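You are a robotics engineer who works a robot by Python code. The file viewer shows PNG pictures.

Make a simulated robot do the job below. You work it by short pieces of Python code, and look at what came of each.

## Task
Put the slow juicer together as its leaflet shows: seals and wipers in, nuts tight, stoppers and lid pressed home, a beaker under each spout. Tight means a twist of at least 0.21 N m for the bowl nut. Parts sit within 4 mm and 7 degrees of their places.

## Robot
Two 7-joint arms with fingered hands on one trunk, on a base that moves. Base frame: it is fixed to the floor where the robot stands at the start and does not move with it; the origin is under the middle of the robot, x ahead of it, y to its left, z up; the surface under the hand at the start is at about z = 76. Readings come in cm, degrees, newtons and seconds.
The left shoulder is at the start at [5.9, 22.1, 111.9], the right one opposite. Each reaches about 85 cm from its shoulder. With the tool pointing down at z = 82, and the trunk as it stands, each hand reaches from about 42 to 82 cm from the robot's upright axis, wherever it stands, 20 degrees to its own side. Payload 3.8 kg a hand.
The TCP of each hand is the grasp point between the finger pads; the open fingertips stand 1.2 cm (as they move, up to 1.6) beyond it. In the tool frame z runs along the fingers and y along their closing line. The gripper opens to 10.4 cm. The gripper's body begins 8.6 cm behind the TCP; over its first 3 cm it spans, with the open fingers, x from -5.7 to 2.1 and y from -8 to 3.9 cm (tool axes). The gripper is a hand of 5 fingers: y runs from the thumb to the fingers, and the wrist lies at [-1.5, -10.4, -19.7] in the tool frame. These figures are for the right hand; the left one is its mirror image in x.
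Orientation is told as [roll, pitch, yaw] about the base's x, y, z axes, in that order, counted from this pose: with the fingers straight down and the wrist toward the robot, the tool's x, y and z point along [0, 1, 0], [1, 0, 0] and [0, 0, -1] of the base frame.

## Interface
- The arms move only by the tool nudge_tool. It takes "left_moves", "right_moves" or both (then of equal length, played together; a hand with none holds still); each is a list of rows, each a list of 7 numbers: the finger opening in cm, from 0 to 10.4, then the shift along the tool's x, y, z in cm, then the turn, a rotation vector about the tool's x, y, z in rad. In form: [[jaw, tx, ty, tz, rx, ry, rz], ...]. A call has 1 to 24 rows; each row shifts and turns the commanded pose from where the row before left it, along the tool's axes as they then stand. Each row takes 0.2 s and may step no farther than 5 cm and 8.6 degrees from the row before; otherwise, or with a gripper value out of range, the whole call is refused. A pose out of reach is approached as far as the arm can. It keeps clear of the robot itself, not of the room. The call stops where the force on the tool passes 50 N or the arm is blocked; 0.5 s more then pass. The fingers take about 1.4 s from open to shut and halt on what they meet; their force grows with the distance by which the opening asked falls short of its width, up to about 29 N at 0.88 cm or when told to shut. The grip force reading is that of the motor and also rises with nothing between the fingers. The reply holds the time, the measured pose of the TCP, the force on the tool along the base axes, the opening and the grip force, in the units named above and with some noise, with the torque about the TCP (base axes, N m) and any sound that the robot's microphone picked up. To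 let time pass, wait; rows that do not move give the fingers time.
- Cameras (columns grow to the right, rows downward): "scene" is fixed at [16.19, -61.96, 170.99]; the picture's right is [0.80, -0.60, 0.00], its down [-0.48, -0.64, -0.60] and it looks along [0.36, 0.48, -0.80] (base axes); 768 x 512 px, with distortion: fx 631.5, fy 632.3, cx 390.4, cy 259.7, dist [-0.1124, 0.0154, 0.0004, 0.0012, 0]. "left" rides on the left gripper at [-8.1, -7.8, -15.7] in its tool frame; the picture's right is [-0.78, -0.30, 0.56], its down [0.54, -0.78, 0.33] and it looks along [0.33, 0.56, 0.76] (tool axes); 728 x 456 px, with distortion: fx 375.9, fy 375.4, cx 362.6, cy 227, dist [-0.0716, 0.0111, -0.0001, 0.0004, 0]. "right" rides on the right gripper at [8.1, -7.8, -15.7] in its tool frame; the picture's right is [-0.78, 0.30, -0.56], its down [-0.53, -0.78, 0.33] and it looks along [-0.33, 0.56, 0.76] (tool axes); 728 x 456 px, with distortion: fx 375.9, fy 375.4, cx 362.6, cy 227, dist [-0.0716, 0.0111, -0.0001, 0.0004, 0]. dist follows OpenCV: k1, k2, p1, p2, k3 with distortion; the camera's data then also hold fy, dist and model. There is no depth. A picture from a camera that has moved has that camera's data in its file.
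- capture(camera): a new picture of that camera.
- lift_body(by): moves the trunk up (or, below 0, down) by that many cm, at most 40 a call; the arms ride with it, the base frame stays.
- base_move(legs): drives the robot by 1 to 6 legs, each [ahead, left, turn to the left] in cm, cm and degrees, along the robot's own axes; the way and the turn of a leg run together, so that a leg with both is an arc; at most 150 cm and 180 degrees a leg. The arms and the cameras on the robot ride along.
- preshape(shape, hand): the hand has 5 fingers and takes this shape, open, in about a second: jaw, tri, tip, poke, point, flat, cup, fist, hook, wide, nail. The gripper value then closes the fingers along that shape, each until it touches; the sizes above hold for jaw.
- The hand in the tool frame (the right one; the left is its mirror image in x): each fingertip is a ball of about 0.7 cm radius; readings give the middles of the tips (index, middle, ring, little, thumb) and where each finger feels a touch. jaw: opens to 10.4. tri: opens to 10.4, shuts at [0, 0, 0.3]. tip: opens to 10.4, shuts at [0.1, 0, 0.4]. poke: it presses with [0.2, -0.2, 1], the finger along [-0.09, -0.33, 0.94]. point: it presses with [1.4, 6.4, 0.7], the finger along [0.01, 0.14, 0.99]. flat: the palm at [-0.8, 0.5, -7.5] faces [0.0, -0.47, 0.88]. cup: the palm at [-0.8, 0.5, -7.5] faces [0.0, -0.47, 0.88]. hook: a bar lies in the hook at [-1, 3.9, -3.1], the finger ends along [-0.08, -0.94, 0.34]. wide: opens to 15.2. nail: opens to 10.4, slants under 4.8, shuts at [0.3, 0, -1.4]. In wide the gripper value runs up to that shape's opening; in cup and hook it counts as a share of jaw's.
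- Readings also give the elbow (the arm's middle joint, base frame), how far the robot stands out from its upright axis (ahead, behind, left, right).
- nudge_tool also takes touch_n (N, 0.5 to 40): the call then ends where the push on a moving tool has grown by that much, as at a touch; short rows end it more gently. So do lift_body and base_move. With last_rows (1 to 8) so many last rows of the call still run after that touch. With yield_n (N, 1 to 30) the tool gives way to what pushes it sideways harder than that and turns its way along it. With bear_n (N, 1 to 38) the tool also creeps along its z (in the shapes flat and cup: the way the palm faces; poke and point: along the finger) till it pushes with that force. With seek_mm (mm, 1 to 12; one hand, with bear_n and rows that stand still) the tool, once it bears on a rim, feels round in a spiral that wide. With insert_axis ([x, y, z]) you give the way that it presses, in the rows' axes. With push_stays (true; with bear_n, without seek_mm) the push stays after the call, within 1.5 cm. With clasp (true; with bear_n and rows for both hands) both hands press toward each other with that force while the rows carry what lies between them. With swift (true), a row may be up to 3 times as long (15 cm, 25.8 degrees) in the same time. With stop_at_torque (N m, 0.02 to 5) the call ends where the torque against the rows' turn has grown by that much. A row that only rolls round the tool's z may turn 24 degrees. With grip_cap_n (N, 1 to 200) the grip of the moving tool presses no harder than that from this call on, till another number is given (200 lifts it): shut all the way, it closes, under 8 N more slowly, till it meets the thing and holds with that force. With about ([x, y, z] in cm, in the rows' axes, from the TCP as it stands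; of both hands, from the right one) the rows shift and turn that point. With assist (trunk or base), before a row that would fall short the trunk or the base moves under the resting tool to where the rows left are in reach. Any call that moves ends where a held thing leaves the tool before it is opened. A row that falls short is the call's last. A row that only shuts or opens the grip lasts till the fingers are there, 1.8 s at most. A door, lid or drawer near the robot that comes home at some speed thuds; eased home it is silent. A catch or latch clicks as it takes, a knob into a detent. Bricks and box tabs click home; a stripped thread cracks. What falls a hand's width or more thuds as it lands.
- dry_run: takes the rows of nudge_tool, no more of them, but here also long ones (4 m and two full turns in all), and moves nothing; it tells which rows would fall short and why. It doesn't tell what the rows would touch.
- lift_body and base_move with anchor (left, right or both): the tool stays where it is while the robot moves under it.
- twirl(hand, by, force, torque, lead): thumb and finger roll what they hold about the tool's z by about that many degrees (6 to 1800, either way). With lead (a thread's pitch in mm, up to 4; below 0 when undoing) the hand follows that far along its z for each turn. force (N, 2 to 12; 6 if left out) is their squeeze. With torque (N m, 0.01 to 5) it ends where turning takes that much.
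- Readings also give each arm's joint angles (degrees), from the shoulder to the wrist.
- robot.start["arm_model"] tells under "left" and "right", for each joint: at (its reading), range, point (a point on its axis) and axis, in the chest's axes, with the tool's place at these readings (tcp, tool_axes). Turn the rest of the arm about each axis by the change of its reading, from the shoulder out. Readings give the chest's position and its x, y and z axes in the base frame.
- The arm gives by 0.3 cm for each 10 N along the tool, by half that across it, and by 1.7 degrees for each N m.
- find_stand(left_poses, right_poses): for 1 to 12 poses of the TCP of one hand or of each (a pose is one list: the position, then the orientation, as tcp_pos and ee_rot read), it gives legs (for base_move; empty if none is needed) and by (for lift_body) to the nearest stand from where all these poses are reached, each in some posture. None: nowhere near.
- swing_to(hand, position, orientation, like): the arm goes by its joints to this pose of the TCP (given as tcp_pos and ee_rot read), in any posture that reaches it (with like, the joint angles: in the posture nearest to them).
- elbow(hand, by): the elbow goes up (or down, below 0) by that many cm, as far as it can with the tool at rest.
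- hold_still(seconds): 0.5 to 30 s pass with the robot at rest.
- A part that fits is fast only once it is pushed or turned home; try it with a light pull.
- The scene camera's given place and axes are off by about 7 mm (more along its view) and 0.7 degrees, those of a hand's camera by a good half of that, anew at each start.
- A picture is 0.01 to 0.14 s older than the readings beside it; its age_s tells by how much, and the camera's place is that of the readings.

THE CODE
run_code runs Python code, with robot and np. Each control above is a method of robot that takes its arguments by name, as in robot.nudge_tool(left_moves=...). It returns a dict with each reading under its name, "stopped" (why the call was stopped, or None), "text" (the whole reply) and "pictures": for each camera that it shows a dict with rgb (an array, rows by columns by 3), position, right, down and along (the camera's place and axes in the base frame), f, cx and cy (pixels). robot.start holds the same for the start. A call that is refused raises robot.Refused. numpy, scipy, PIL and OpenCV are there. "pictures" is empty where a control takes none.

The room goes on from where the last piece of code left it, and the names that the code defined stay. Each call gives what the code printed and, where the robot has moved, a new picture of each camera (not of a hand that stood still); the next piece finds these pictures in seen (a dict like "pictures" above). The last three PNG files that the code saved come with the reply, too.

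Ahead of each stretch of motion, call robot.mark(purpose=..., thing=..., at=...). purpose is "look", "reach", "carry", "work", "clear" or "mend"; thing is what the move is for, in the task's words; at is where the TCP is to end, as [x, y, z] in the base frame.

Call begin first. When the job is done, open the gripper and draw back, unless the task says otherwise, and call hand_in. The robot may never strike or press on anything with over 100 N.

Request:
begin()

```text
The code runs in /workdir/runs/start0.
t: 0.0
left_tcp_pos: [53.2, 16.16, 104.03]
left_ee_rot: [0.1, -0.1, 0.1]
left_wrist_force: [0.5, 0.4, -0.6]
left_ft_torque: [-0.01, -0.01, 0.03]
left_opening: 10.38
left_finger_force: 0.1
left_shape: jaw
left_fingertips: [[-0.63, 5.78, 0.31], [1.16, 5.93, 0.4], [2.8, 6.03, 0.05], [4.28, 5.66, -1.85], [0.0, -5.91, 0.26]]
left_joint angles: [65.1, 27.2, -25.5, 113.5, 35.5, -115.2, 36.1]
left_elbow: [29.59, 34.42, 99.18]
right_tcp_pos: [47.4, -28.75, 106.18]
right_ee_rot: [0.1, 0.0, -0.1]
right_wrist_force: [0.0, -0.2, -0.6]
right_ft_torque: [-0.01, -0.05, -0.01]
right_opening: 10.38
right_finger_force: 0.0
right_shape: jaw
right_fingertips: [[0.6, 5.81, 0.28], [-1.07, 5.87, 0.42], [-2.82, 5.79, 0.04], [-4.3, 5.66, -1.88], [-0.04, -5.9, 0.18]]
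right_joint angles: [6.4, 114.1, 20.5, 122.9, 94.0, -61.7, 44.5]
right_elbow: [9.46, -48.38, 124.63]
trunk travel left (down, up): [-20.0, 25.6]
robot x, y, heading: [0.25, -0.15, -0.1]
stands out: [60.9, 31.6, 41.7, 56.2]
chest position: [2.04, -0.04, 112.66]
chest axes: [[0.9851, 0.0, -0.1722], [0.0, 1.0, 0.0], [0.1722, 0.0, 0.9851]]
at 0 s; pictures: scene, right, left
```

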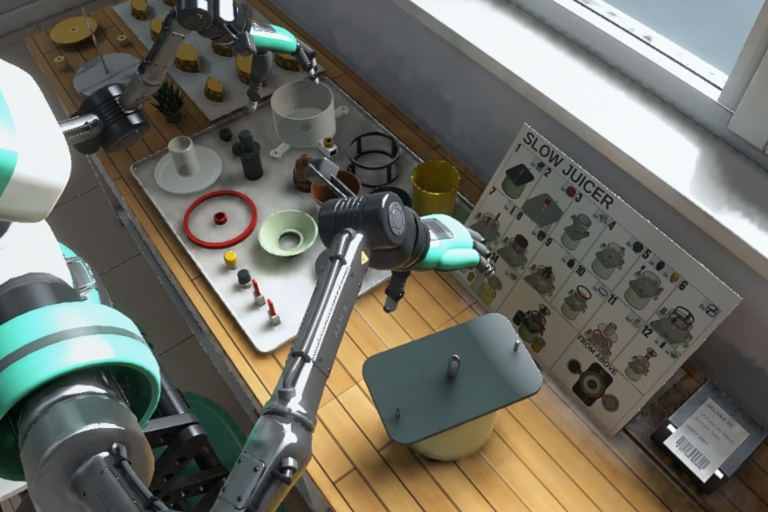

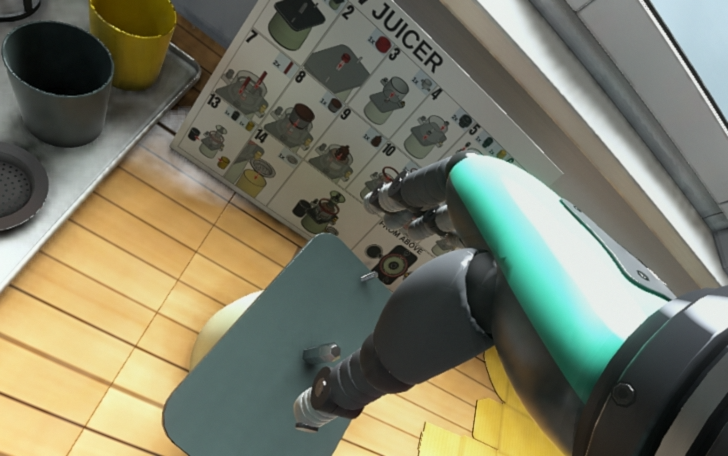

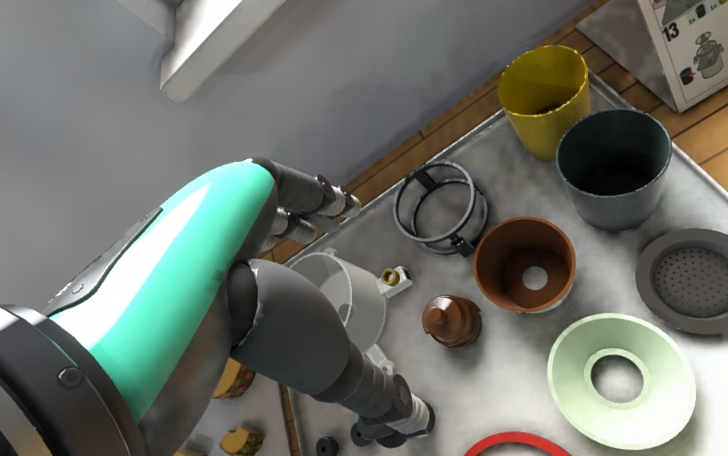

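```python
import cv2, time, os
from PIL import Image
print(robot.start.keys())
P=robot.start['pictures']
for k,v in P.items():
    print(k,{a:(b if a!='rgb' else b.shape) for a,b in v.items()})
def save(img,name):
    Image.fromarray(np.ascontiguousarray(img)).save(name)
def crop(img,x0,y0,x1,y1,s=4,name='c.png'):
    c=cv2.resize(img[y0:y1,x0:x1],None,fx=s,fy=s,interpolation=cv2.INTER_CUBIC)
    save(c,name); return c
crop(P['scene']['rgb'],440,110,760,450,4,'a.png')
crop(P['right']['rgb'],160,0,570,300,3,'b.png')
crop(P['scene']['rgb'],120,70,480,360,4,'c.png')
print(robot.start['arm_model'])
print(os.getcwd())
```

```text
dict_keys(['stopped', 'text', 't', 'left_tcp_pos', 'left_ee_rot', 'left_wrist_force', 'left_ft_torque', 'left_opening', 'left_finger_force', 'left_shape', 'left_fingertips', 'left_joint angles', 'left_elbow', 'right_tcp_pos', 'right_ee_rot', 'right_wrist_force', 'right_ft_torque', 'right_opening', 'right_finger_force', 'right_shape', 'right_fingertips', 'right_joint angles', 'right_elbow', 'trunk travel left (down, up)', 'robot x, y, heading', 'stands out', 'chest position', 'chest axes', 'pictures', 'arm_model'])
scene {'position': array([ 16.19, -61.96, 170.99]), 'right': array([ 0.8032, -0.5957,  0.    ]), 'down': array([-0.4772, -0.6434, -0.5985]), 'along': array([ 0.3566,  0.4808, -0.8011]), 'f': 631.5, 'cx': 390.4, 'cy': 259.7, 'fy': 632.3, 'dist': array([-0.1124,  0.0154,  0.0004,  0.0012,  0.    ]), 'model': 'radial', 'age_s': 0.052, 'rgb': (512, 768, 3)}
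right {'position': array([ 39.64, -20.71, 121.89]), 'right': array([ 0.2954, -0.7771,  0.5559]), 'down': array([-0.7773, -0.5337, -0.333 ]), 'along': array([ 0.5554, -0.3337, -0.7617]), 'f': 375.9, 'cx': 362.6, 'cy': 227.0, 'fy': 375.4, 'dist': array([-0.0716,  0.0111, -0.0001,  0.0004,  0.    ]), 'model': 'radial', 'age_s': 0.042, 'rgb': (456, 728, 3)}
left {'position': array([ 45.59,   8.09, 119.67]), 'right': array([-0.2961, -0.7767, -0.5559]), 'down': array([-0.7779,  0.5338, -0.3316]), 'along': array([ 0.5543,  0.3343, -0.7623]), 'f': 375.9, 'cx': 362.6, 'cy': 227.0, 'fy': 375.4, 'dist': array([-0.0716,  0.0111, -0.0001,  0.0004,  0.    ]), 'model': 'radial', 'age_s': 0.039, 'rgb': (456, 728, 3)}
{'left': {'at': [65.09, 27.2, -25.46, 113.5, 35.53, -115.15, 36.09], 'range': [[-66.0, 170.0], [-23.0, 147.0], [-147.0, 147.0], [2.0, 144.0], [-164.0, 164.0], [-115.0, 115.0], [-172.0, 172.0]], 'point': [[3.97, 15.21, 0.02], [3.97, 22.11, 0.02], [11.04, 26.12, -3.26], [29.18, 34.33, -8.73], [34.02, 29.53, -0.23], [38.27, 17.65, 18.16], [42.28, 17.65, 14.4]], 'axis': [[0.0, -1.0, 0.0], [0.421, 0.0, 0.9071], [-0.8067, -0.4572, 0.3744], [0.1935, -0.8031, -0.5636], [-0.1903, 0.5329, -0.8245], [-0.4018, -0.8086, -0.4298], [-0.7299, -0.0006, 0.6835]], 'slides': [False, False, False, False, False, False, False], 'tcp': [51.94, 16.16, 0.52], 'tool_axes': [[-0.001, 1.0, -0.0002], [0.9852, 0.001, 0.1716], [0.1716, 0.0, -0.9852]]}, 'right': {'at': [6.37, 114.06, 20.55, 122.95, 94.01, -61.66, 44.48], 'range': [[-66.0, 170.0], [-23.0, 147.0], [-147.0, 147.0], [2.0, 144.0], [-164.0, 164.0], [-115.0, 115.0], [-172.0, 172.0]], 'point': [[3.97, -15.2, 0.02], [3.97, -22.11, 0.02], [3.57, -30.11, 3.57], [5.29, -48.35, 13.1], [14.76, -43.91, 16.2], [32.06, -30.16, 19.19], [36.07, -30.16, 15.44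]], 'axis': [[0.0, -1.0, 0.0], [-0.9938, 0.0, -0.1112], [-0.0453, -0.9131, 0.4052], [-0.4439, 0.3817, 0.8107], [0.7756, 0.6167, 0.1343], [0.4787, -0.7134, 0.5118], [0.7303, -0.0001, -0.6831]], 'slides': [False, False, False, False, False, False, False], 'tcp': [45.74, -28.66, 1.56], 'tool_axes': [[0.0, 1.0, 0.0], [0.9851, 0.0, 0.1721], [0.1721, 0.0, -0.9851]]}}
/workdir/runs/start0
at 0 s; pictures: a.png, b.png, c.png
```

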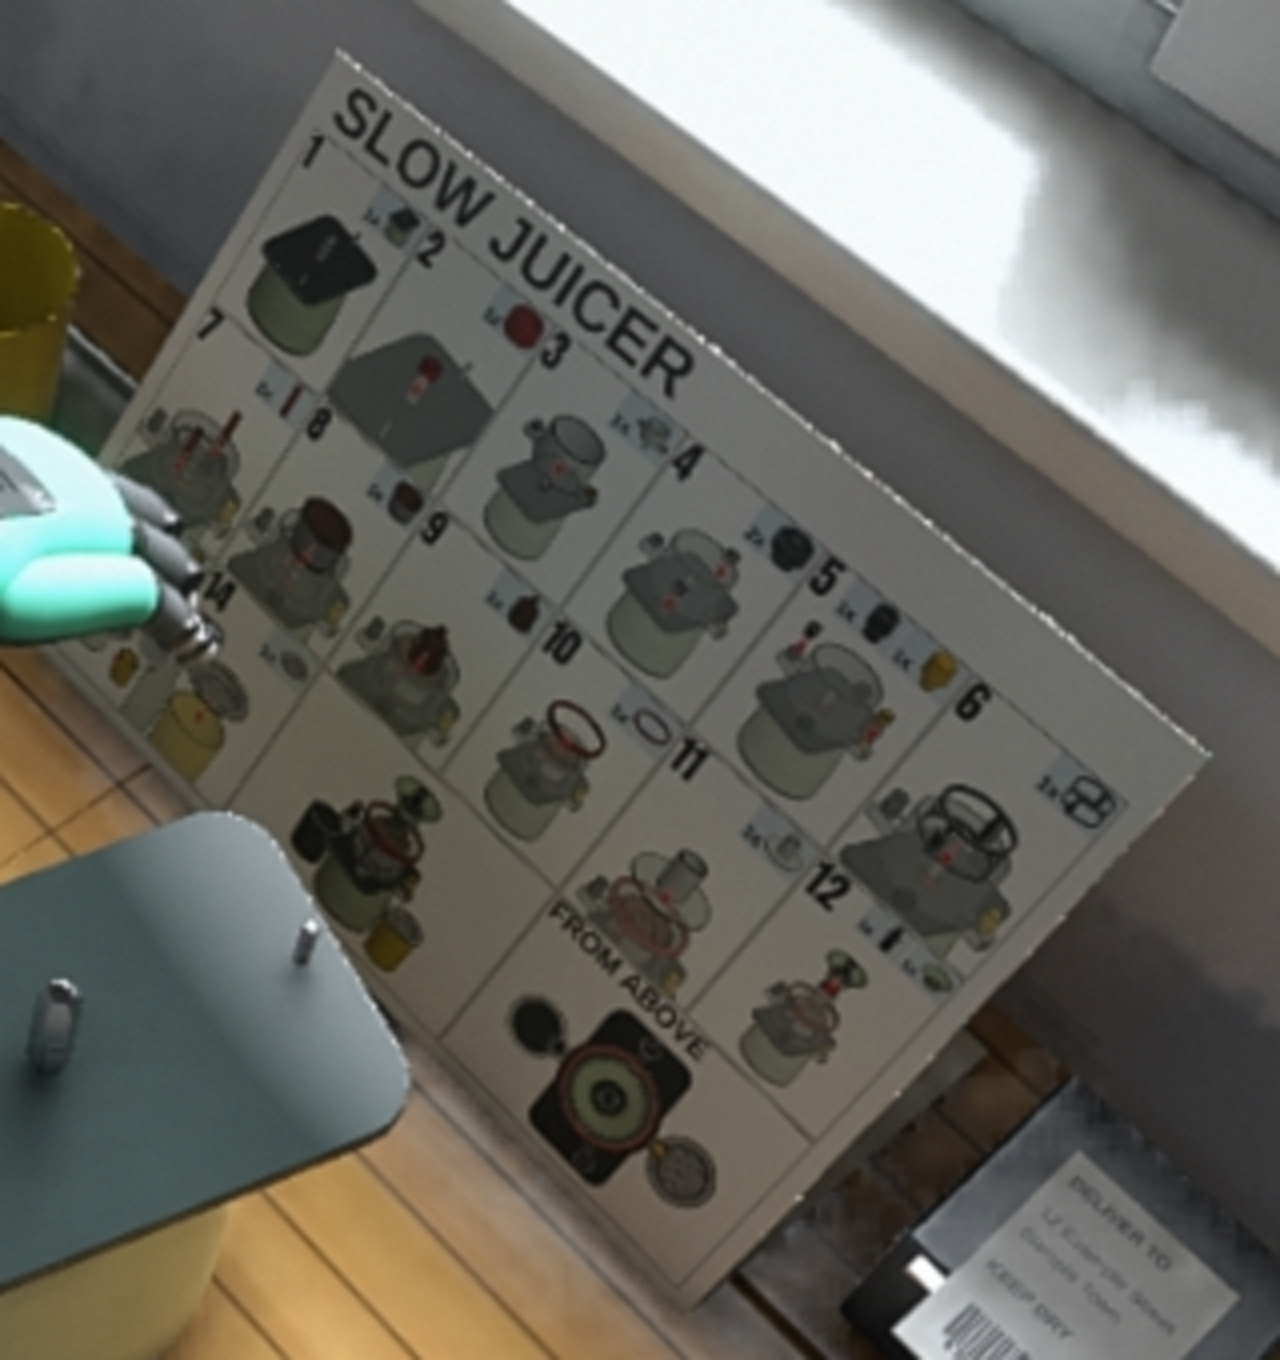

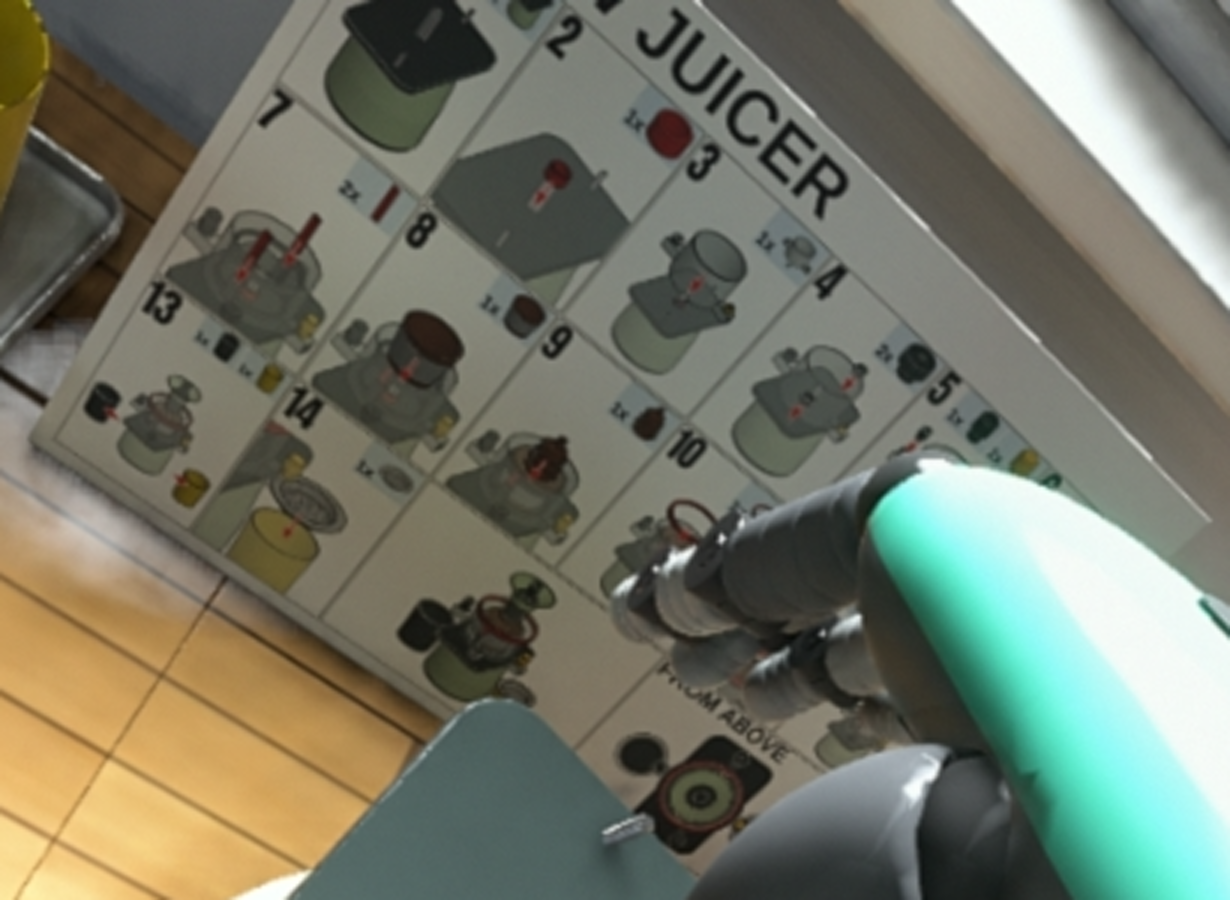

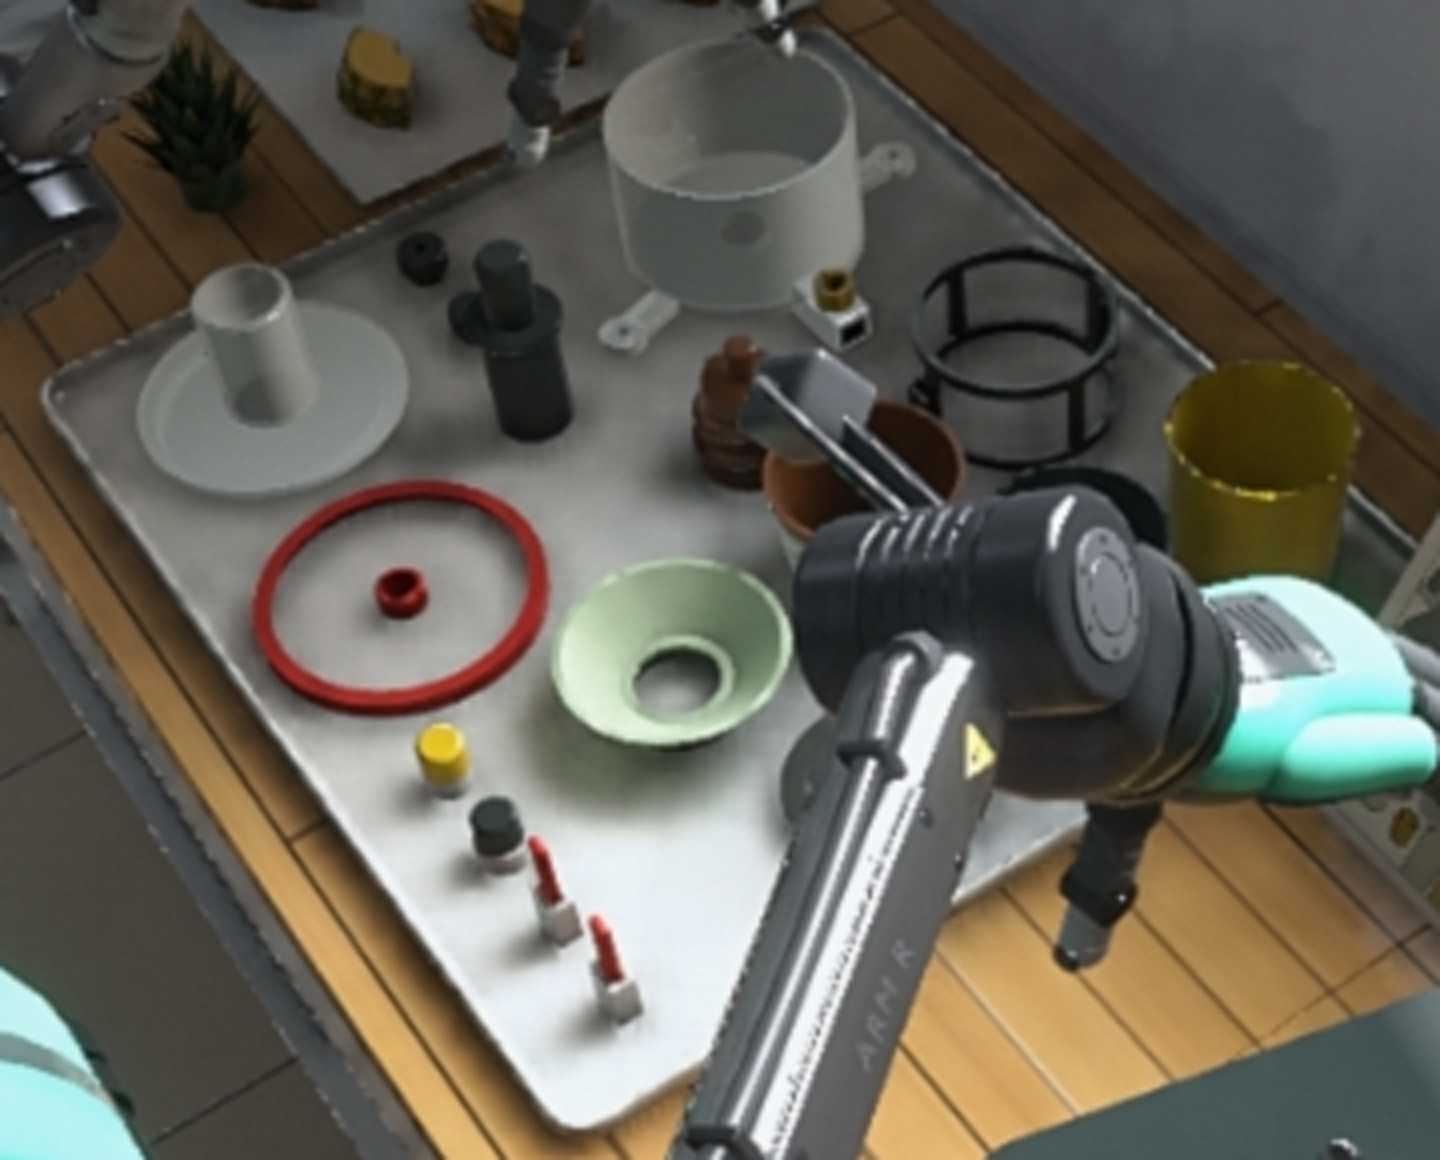

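```python
def cap(cam,n=1):
    ims=[]
    for i in range(n):
        r=robot.capture(camera=cam); p=r['pictures'][cam]; ims.append(p['rgb'].astype(np.float32))
    p=dict(p); p['avg']=np.mean(ims,0); p['rgb']=np.clip(p['avg']+.5,0,255).astype(np.uint8); p['r']={k:v for k,v in r.items() if k!='pictures'}
    return p
def KD(p):
    return np.array([[p['f'],0,p['cx']],[0,p.get('fy',p['f']),p['cy']],[0,0,1.]]),np.array(p['dist'],float)
def Rc(p):
    M=np.array([p['right'],p['down'],p['along']],float); u,s,vt=np.linalg.svd(M); return u@vt
def ray(p,uv):
    K,D=KD(p); uv=np.array(uv,float).reshape(-1,1,2)
    n=cv2.undistortPointsIter(uv,K,D,None,None,(3,50,1e-9)).reshape(-1,2)
    d=np.c_[n,np.ones(len(n))]@Rc(p); return d/np.linalg.norm(d,axis=1,keepdims=True)
def onz(p,uv,z):
    d=ray(p,uv); o=np.array(p['position']); t=(z-o[2])/d[:,2]; return (o+d*t[:,None]).squeeze()
def proj(p,X):
    K,D=KD(p); X=np.array(X,float).reshape(-1,3); c=(X-np.array(p['position']))@Rc(p).T
    return cv2.projectPoints(c.reshape(-1,1,3),np.zeros(3),np.zeros(3),K,D)[0].reshape(-1,2).squeeze()
def tri(obs):
    A=np.zeros((3,3));b=np.zeros(3)
    for p,uv in obs:
        d=ray(p,uv)[0]; M=np.eye(3)-np.outer(d,d); A+=M; b+=M@np.array(p['position'])
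    X=np.linalg.solve(A,b); return X,[np.round(proj(p,X)-np.array(uv),1) for p,uv in obs]
np.set_printoptions(precision=2,suppress=True,linewidth=160)
S0=cap('scene',12); R0=cap('right',12); L0=cap('left',12)
print(S0['r']['t'],L0['r']['t'])
crop(S0['rgb'],440,110,760,450,4,'a.png')
crop(L0['rgb'],260,20,728,456,3,'b.png')
crop(R0['rgb'],0,0,470,456,3,'c.png')
```

```text
Traceback (most recent call last):
  File "code2", line 28, in <module>
    print(S0['r']['t'],L0['r']['t'])
          ~~~~~~~^^^^^
KeyError: 't'
at 0 s; pictures: none, as the robot has not moved
```

```python
print(S0['r'])
crop(S0['rgb'],440,110,760,450,4,'a.png')
crop(L0['rgb'],260,20,728,456,3,'b.png')
crop(R0['rgb'],0,0,470,456,3,'c.png')
print(np.abs(S0['avg']-P['scene']['rgb']).mean())
```

```text
{'stopped': None, 'text': 'taken', 'taken': ''}
0.636147
at 0 s; pictures: a.png, b.png, c.png
```

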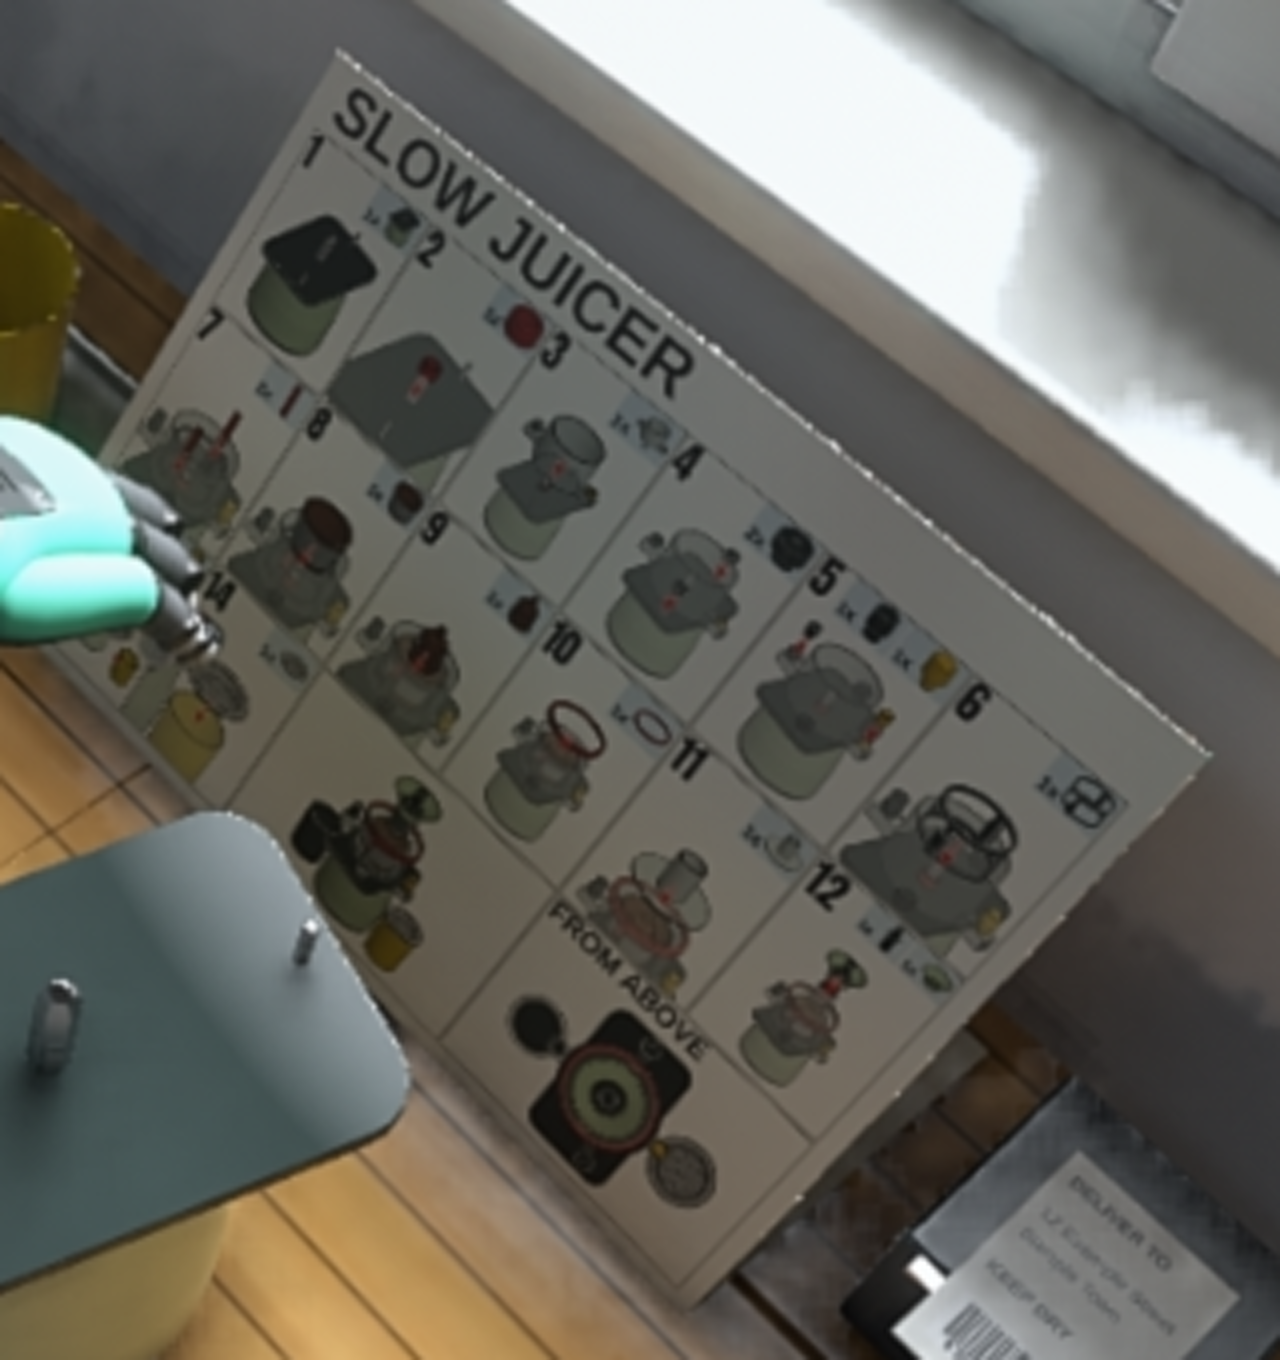

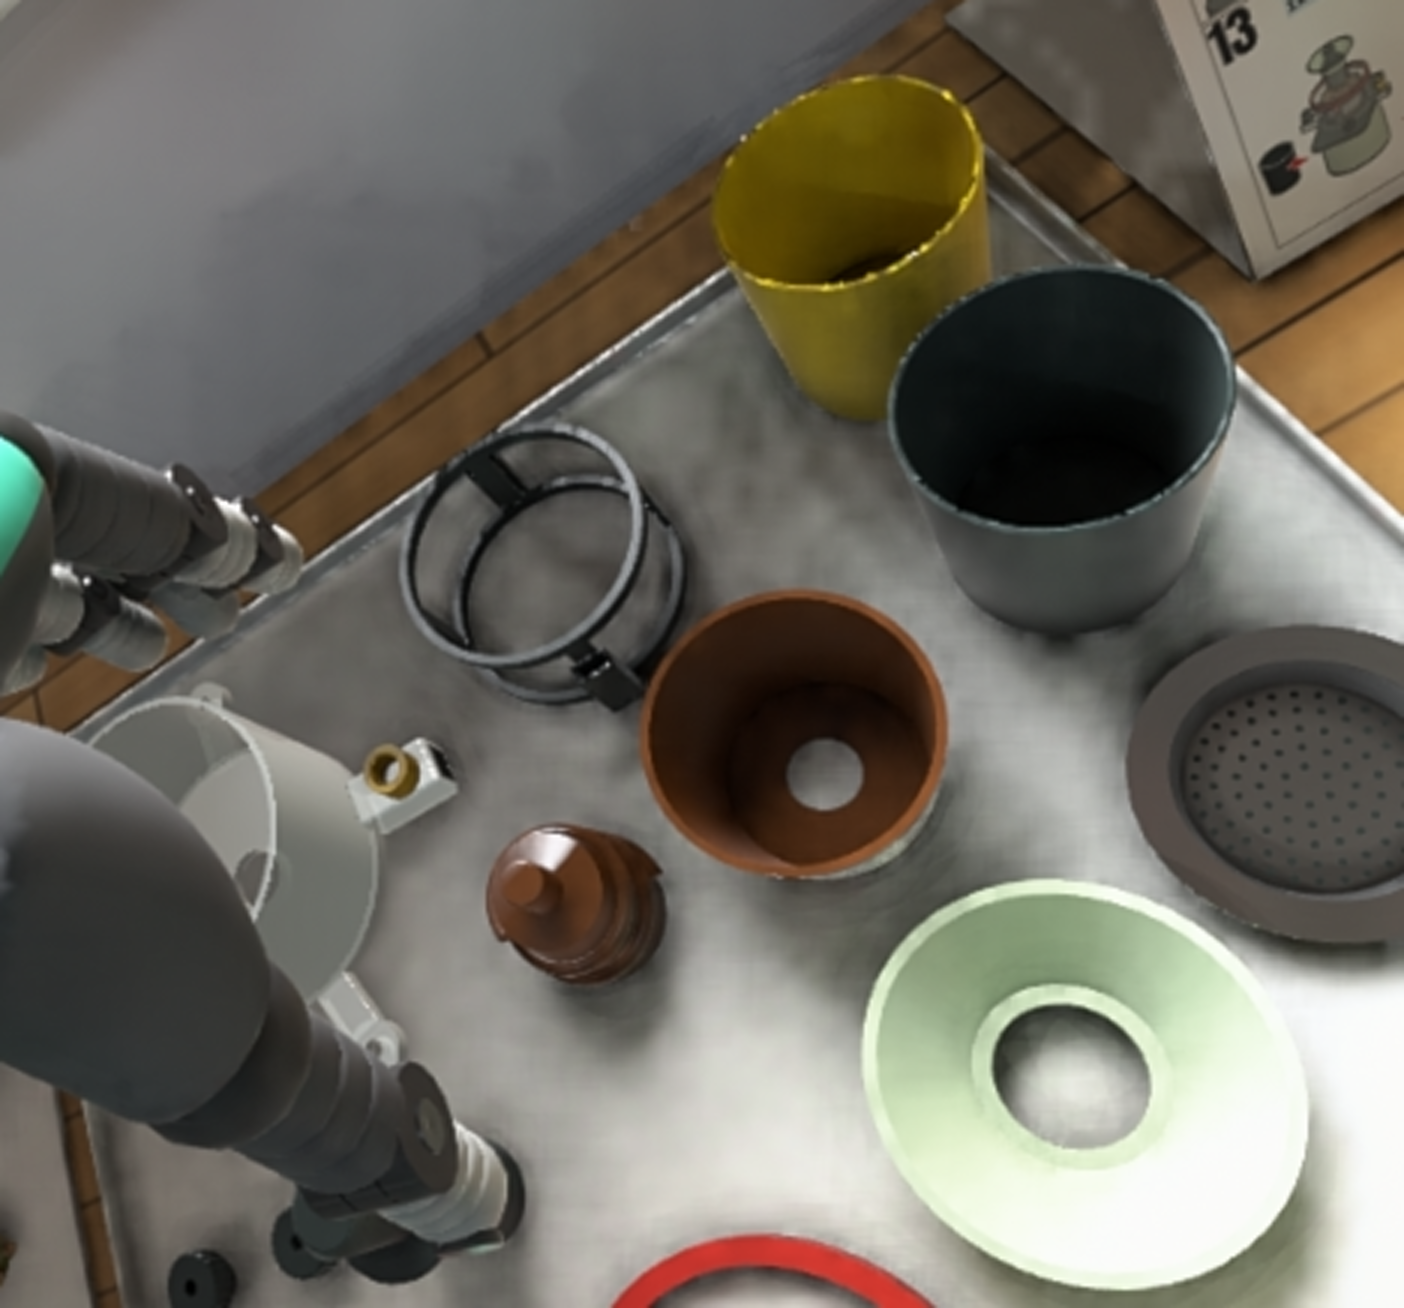

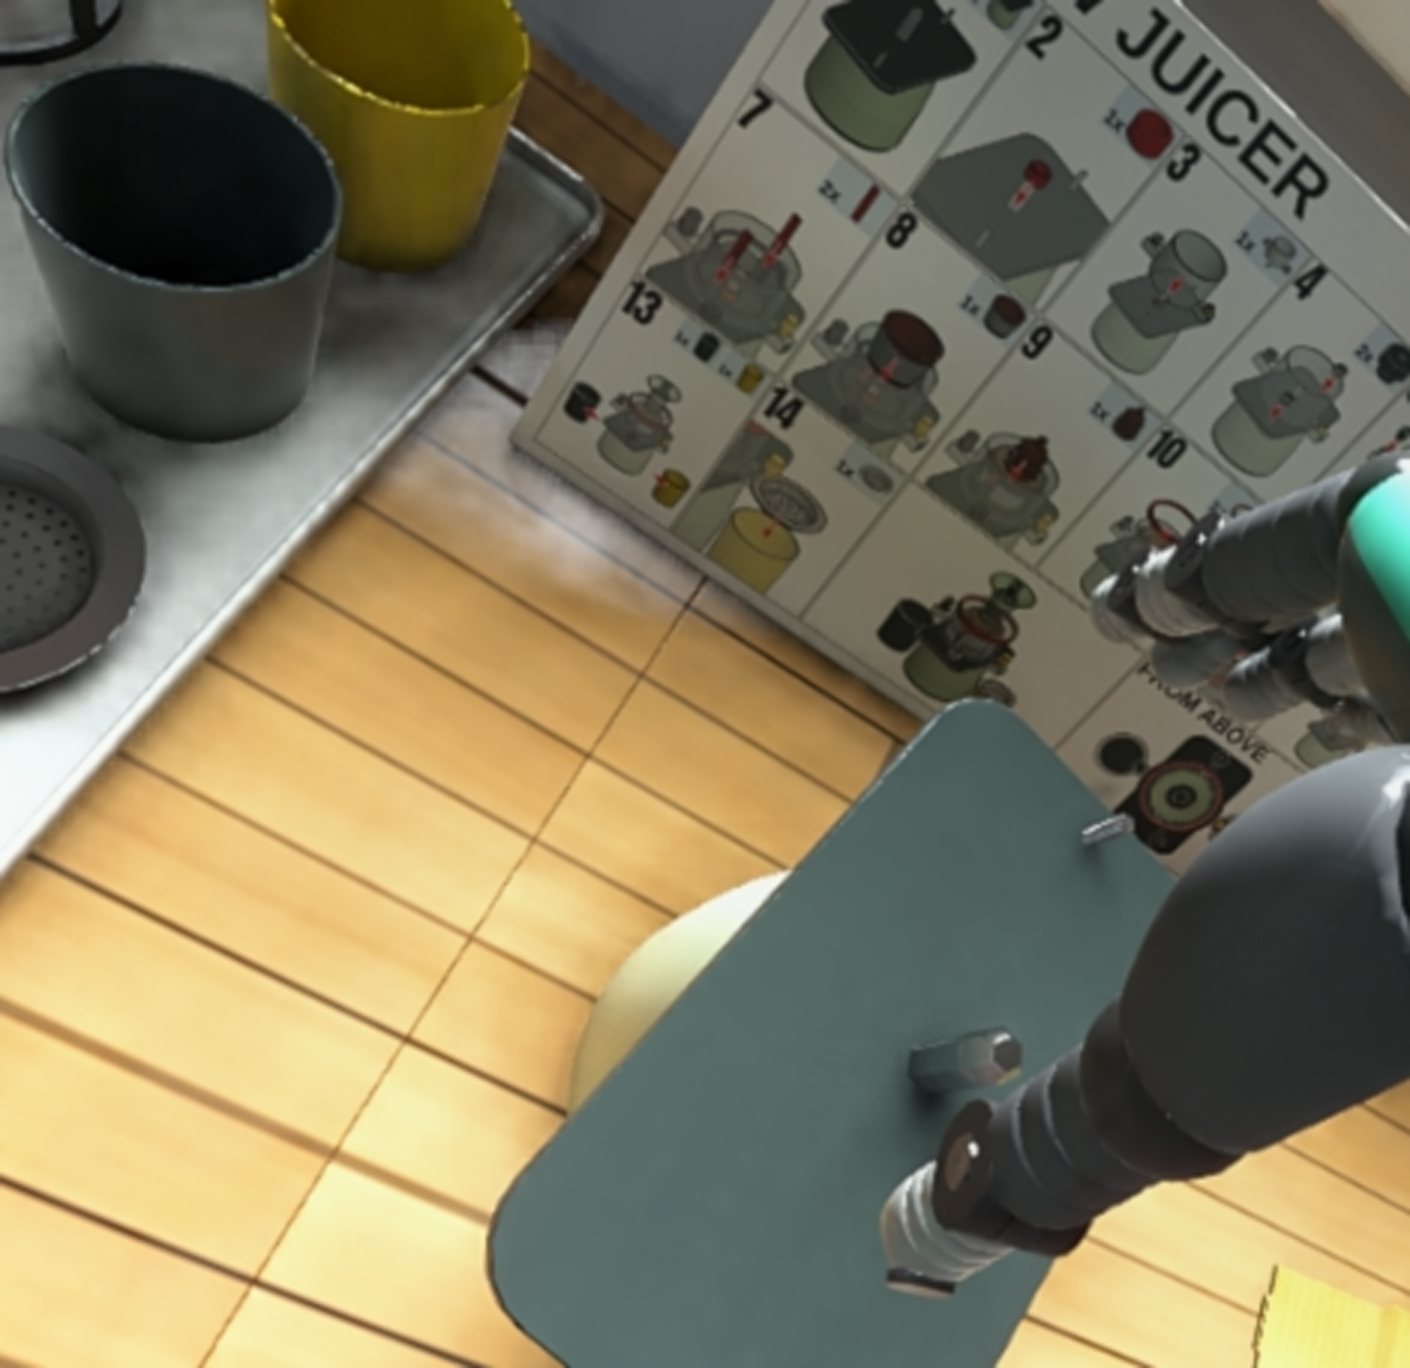

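```python
def sa(x,y): return (440+x/4-0.375,110+y/4-0.375)
def rc(x,y): return (x/3-1/3,y/3-1/3)
pts={'n2':((430,250),(1045,38)),'n3':((555,352),(1183,162)),'n4':((686,463),(1307,282)),'n7':((210,325),(752,110)),'n8':((318,424),(902,230)),'n9':((432,527),(1035,342)),'n10':((562,643),(1166,450)),'above':((608,1097),(1181,797)),
'shaft_top':((63,990),(1003,1052)),'stud_top':((311,925),(1128,824)),'stud_bot':((301,962),(1087,838)),'shaft_bot':((48,1063),(925,1072))}
X={}
for k,(a,b) in pts.items():
    X[k],e=tri([(S0,sa(*a)),(R0,rc(*b))]); print(k,X[k],e)
A=np.array([X[k] for k in ['n2','n3','n4','n7','n8','n9','n10','above']]); c=A.mean(0); u,s,vt=np.linalg.svd(A-c); n=vt[2]; n*=-np.sign(n[0]); print(n,s)
ex=np.cross([0,0,1],n); ex/=np.linalg.norm(ex); ey=np.cross(ex,n); print(ex,ey)
def rect(p,c,ex,ey,u0,u1,v0,v1,s):
    U,V=np.meshgrid(np.arange(u0,u1,1/s),np.arange(v0,v1,1/s)); Q=c+U[...,None]*ex+V[...,None]*ey
    uv=proj(p,Q.reshape(-1,3)).reshape(U.shape+(2,)).astype(np.float32)
    im=cv2.remap(p.get('avg',p['rgb']).astype(np.float32),uv[...,0],uv[...,1],cv2.INTER_LANCZOS4)
    return im
leaf=(c,ex,ey)
save(np.clip(rect(S0,c,ex,ey,-20,24,-14,22,36)*1.8,0,255).astype(np.uint8),'a.png')
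save(np.clip(rect(R0,c,ex,ey,-20,24,-14,22,36)*1.6,0,255).astype(np.uint8),'b.png')
```

```text
n2 [ 78.19 -20.17  99.42] [array([-0. ,  1.7]), array([ 0.1, -2.9])]
n3 [ 78.51 -26.72  99.13] [array([-0.1,  1.3]), array([ 0.3, -2. ])]
n4 [ 78.67 -33.43  98.79] [array([-0.3,  1.4]), array([ 0.4, -1.9])]
n7 [ 73.55 -13.54  92.46] [array([-0.1,  0.8]), array([ 0. , -1.4])]
n8 [ 73.67 -20.1   92.19] [array([-0.1,  0.4]), array([ 0.1, -0.7])]
n9 [ 73.94 -26.58  91.69] [array([-0.2,  0.6]), array([ 0.2, -0.8])]
n10 [ 74.19 -33.63  91.31] [array([-0.3,  0.7]), array([ 0.3, -0.9])]
above [ 67.81 -46.11  79.73] [array([-0.2,  0.2]), array([ 0.1, -0.3])]
shaft_top [ 47.86 -34.41  94.01] [array([ 1. , -0.7]), array([-1.1,  1.7])]
stud_top [ 57.39 -37.01  92.  ] [array([ 0.3, -0.3]), array([-0.3,  0.5])]
stud_bot [ 57.51 -37.07  89.3 ] [array([ 0.6, -0.7]), array([-0.6,  1.1])]
shaft_bot [ 47.65 -34.57  89.01] [array([ 1.3, -0.8]), array([-1.4,  2. ])]
[-0.85 -0.06  0.52] [29.73 15.05  0.13]
[ 0.07 -1.    0.  ] [-0.52 -0.03 -0.85]
at 0 s; pictures: a.png, b.png
```

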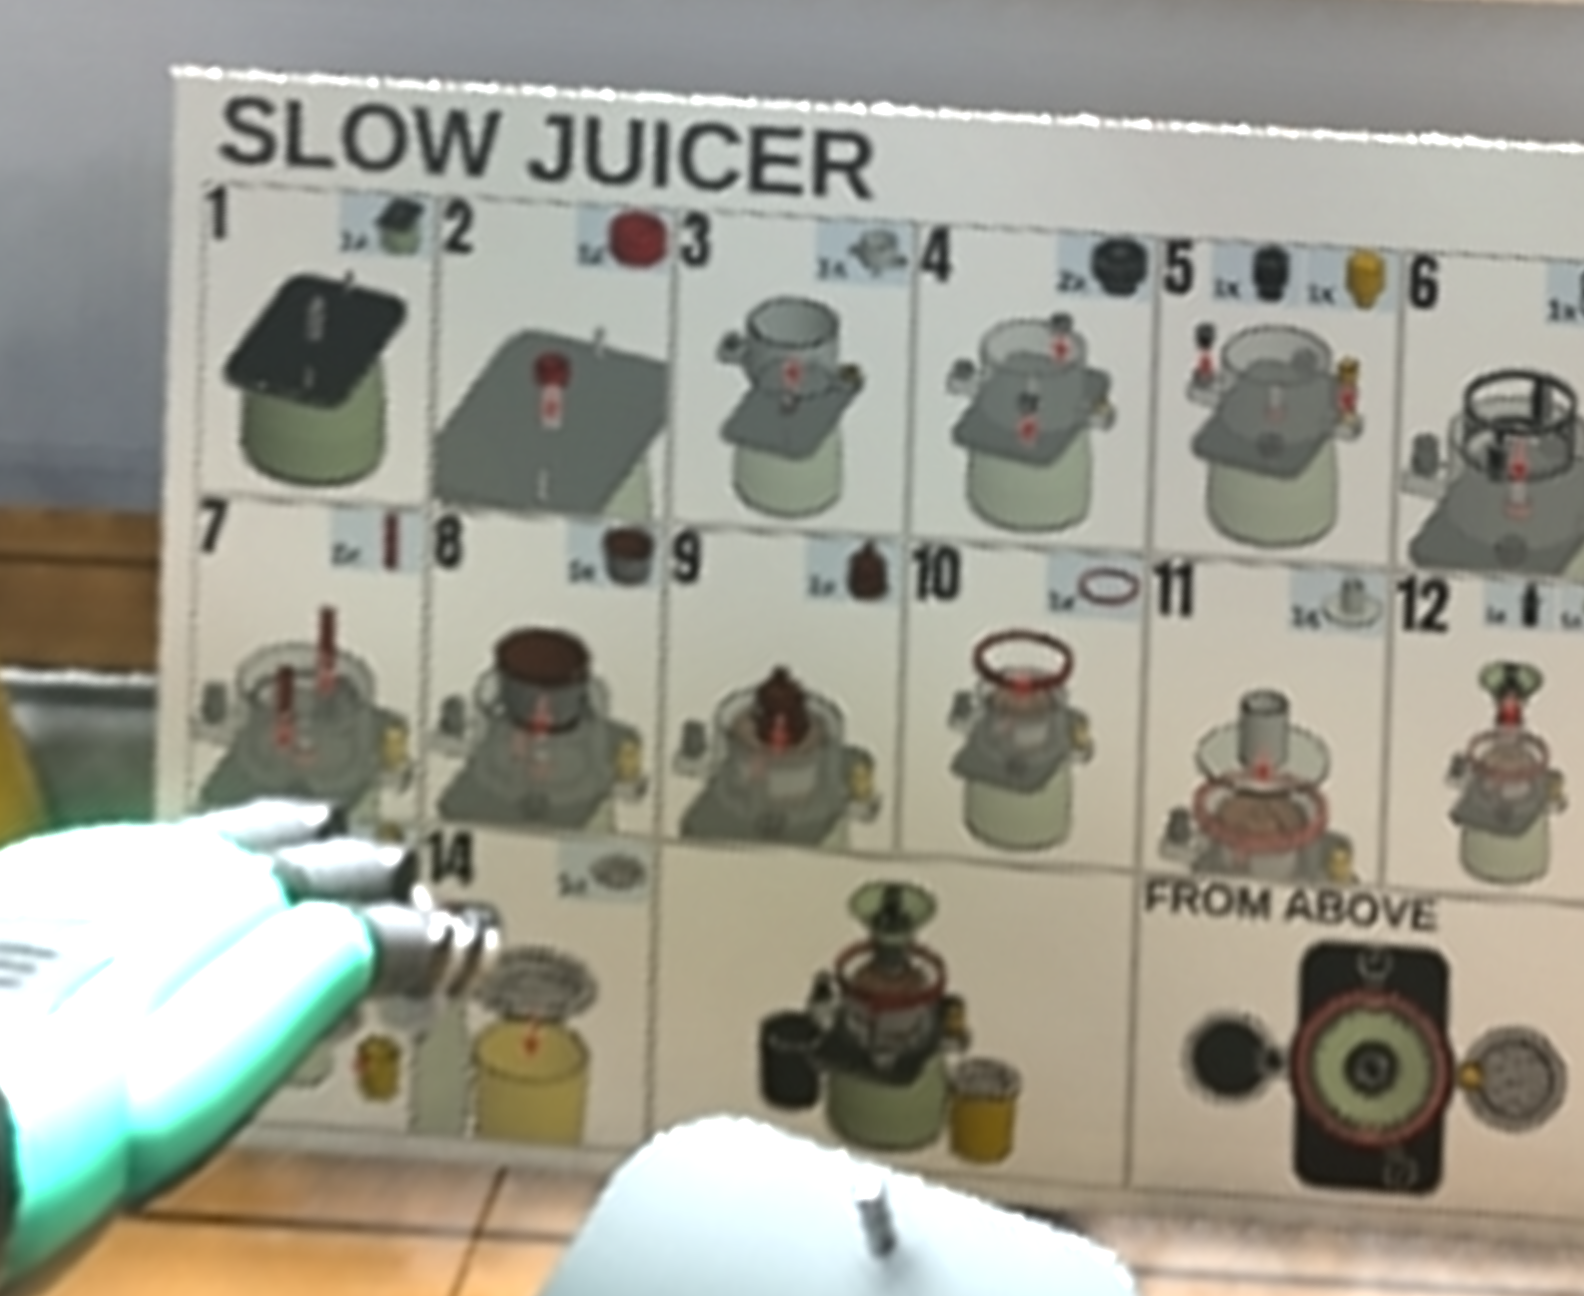

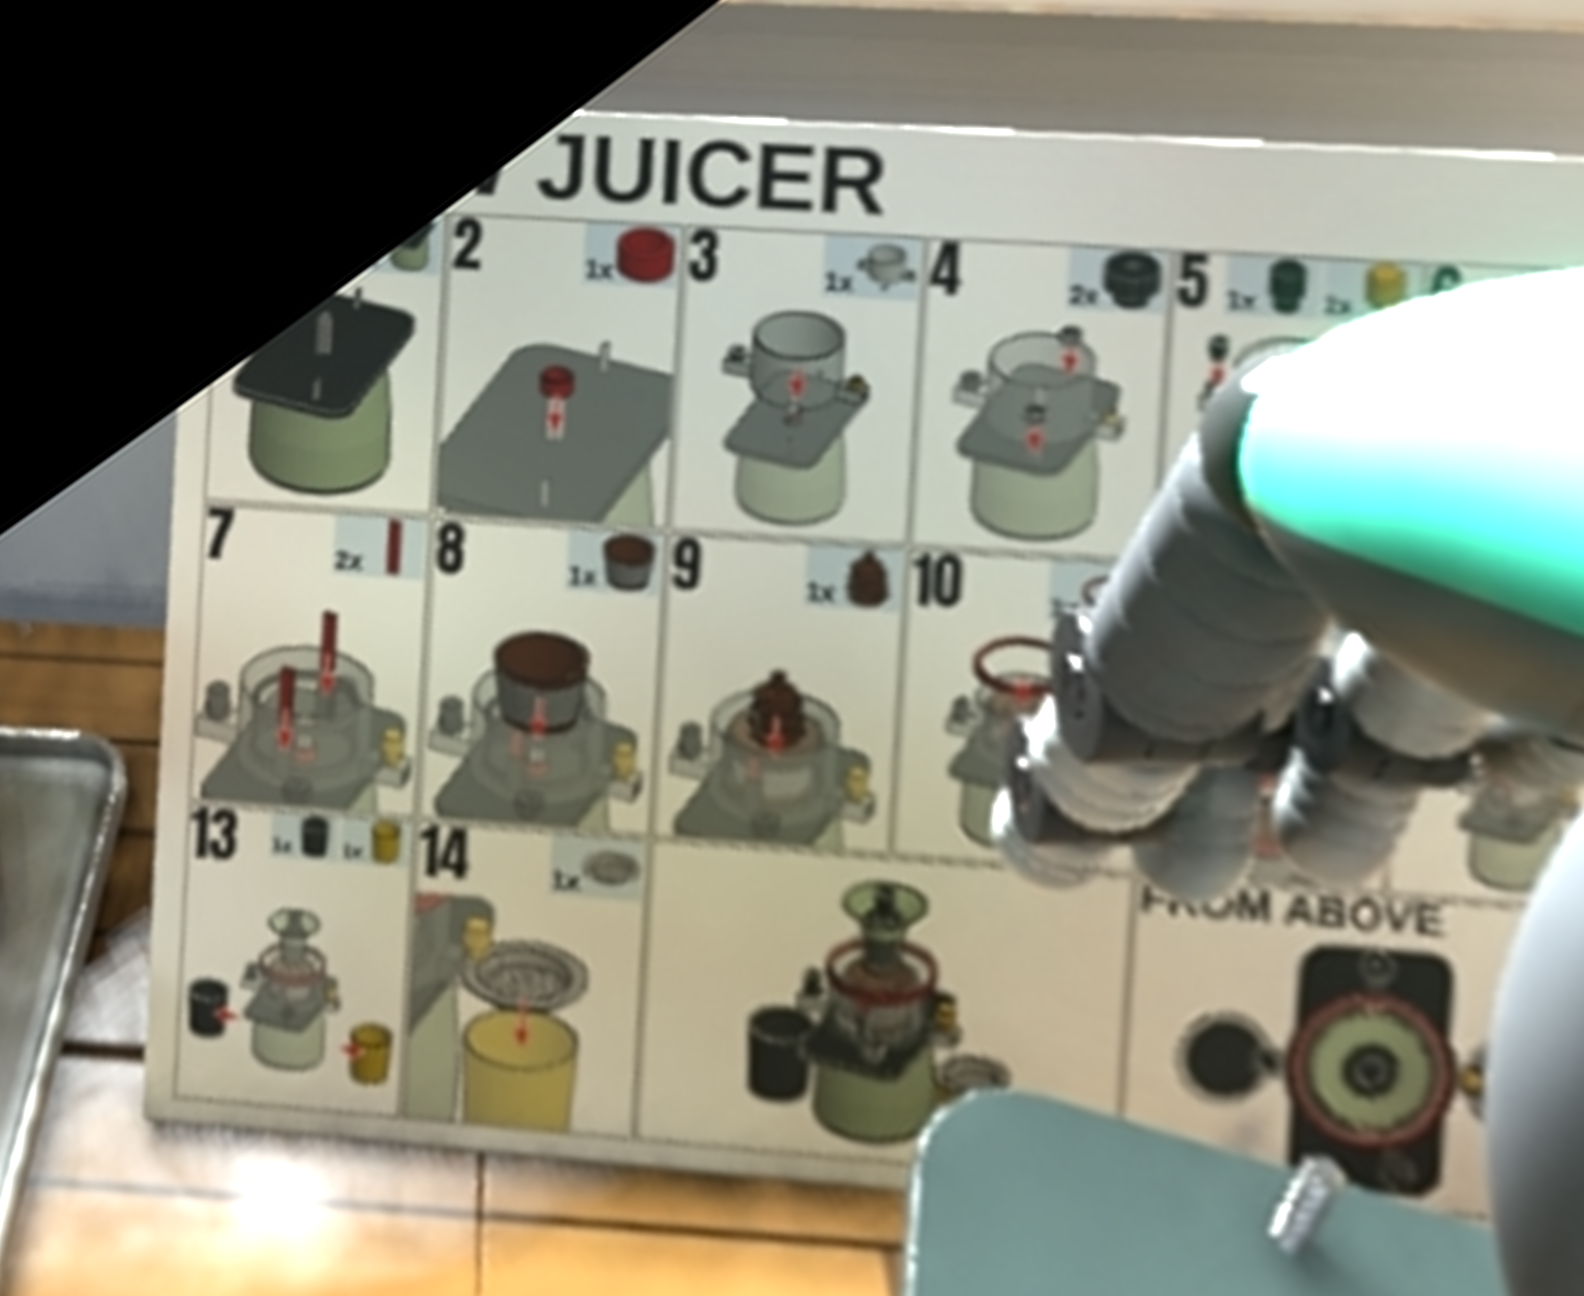

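```python
def ortho(p,z,x0,x1,y0,y1,s=16,gain=1.0,grid=5):
    # image: up = +x, left = +y
    im=np.clip(rect(p,np.array([x1,y1,z]),np.array([0,-1.,0]),np.array([-1.,0,0]),0,y1-y0,0,x1-x0,s)*gain,0,255).astype(np.uint8)
    if grid:
        ov=im.copy()
        for x in np.arange(np.ceil(x0/grid)*grid,x1,grid):
            r=int(round((x1-x)*s)); cv2.line(ov,(0,r),(im.shape[1],r),(0,255,255),1); cv2.putText(im,'%g'%x,(2,r-2),0,.5,(255,0,255),1);cv2.putText(ov,'%g'%x,(2,r-2),0,.5,(255,0,255),1)
        for y in np.arange(np.ceil(y0/grid)*grid,y1,grid):
            c=int(round((y1-y)*s)); cv2.line(ov,(c,0),(c,im.shape[0]),(0,255,255),1); cv2.putText(im,'%g'%y,(c+2,14),0,.5,(255,0,255),1);cv2.putText(ov,'%g'%y,(c+2,14),0,.5,(255,0,255),1)
        im=cv2.addWeighted(im,.7,ov,.3,0)
    return im
save(ortho(S0,76.3,20,90,-60,50,14,1.3),'a.png')
save(ortho(L0,76.3,20,90,-60,50,14,1.),'b.png')
save(np.clip(rect(S0,c,ex,ey,10,30,-8,22,44)*1.8,0,255).astype(np.uint8),'c.png')
```

```text
at 0 s; pictures: a.png, b.png, c.png
```

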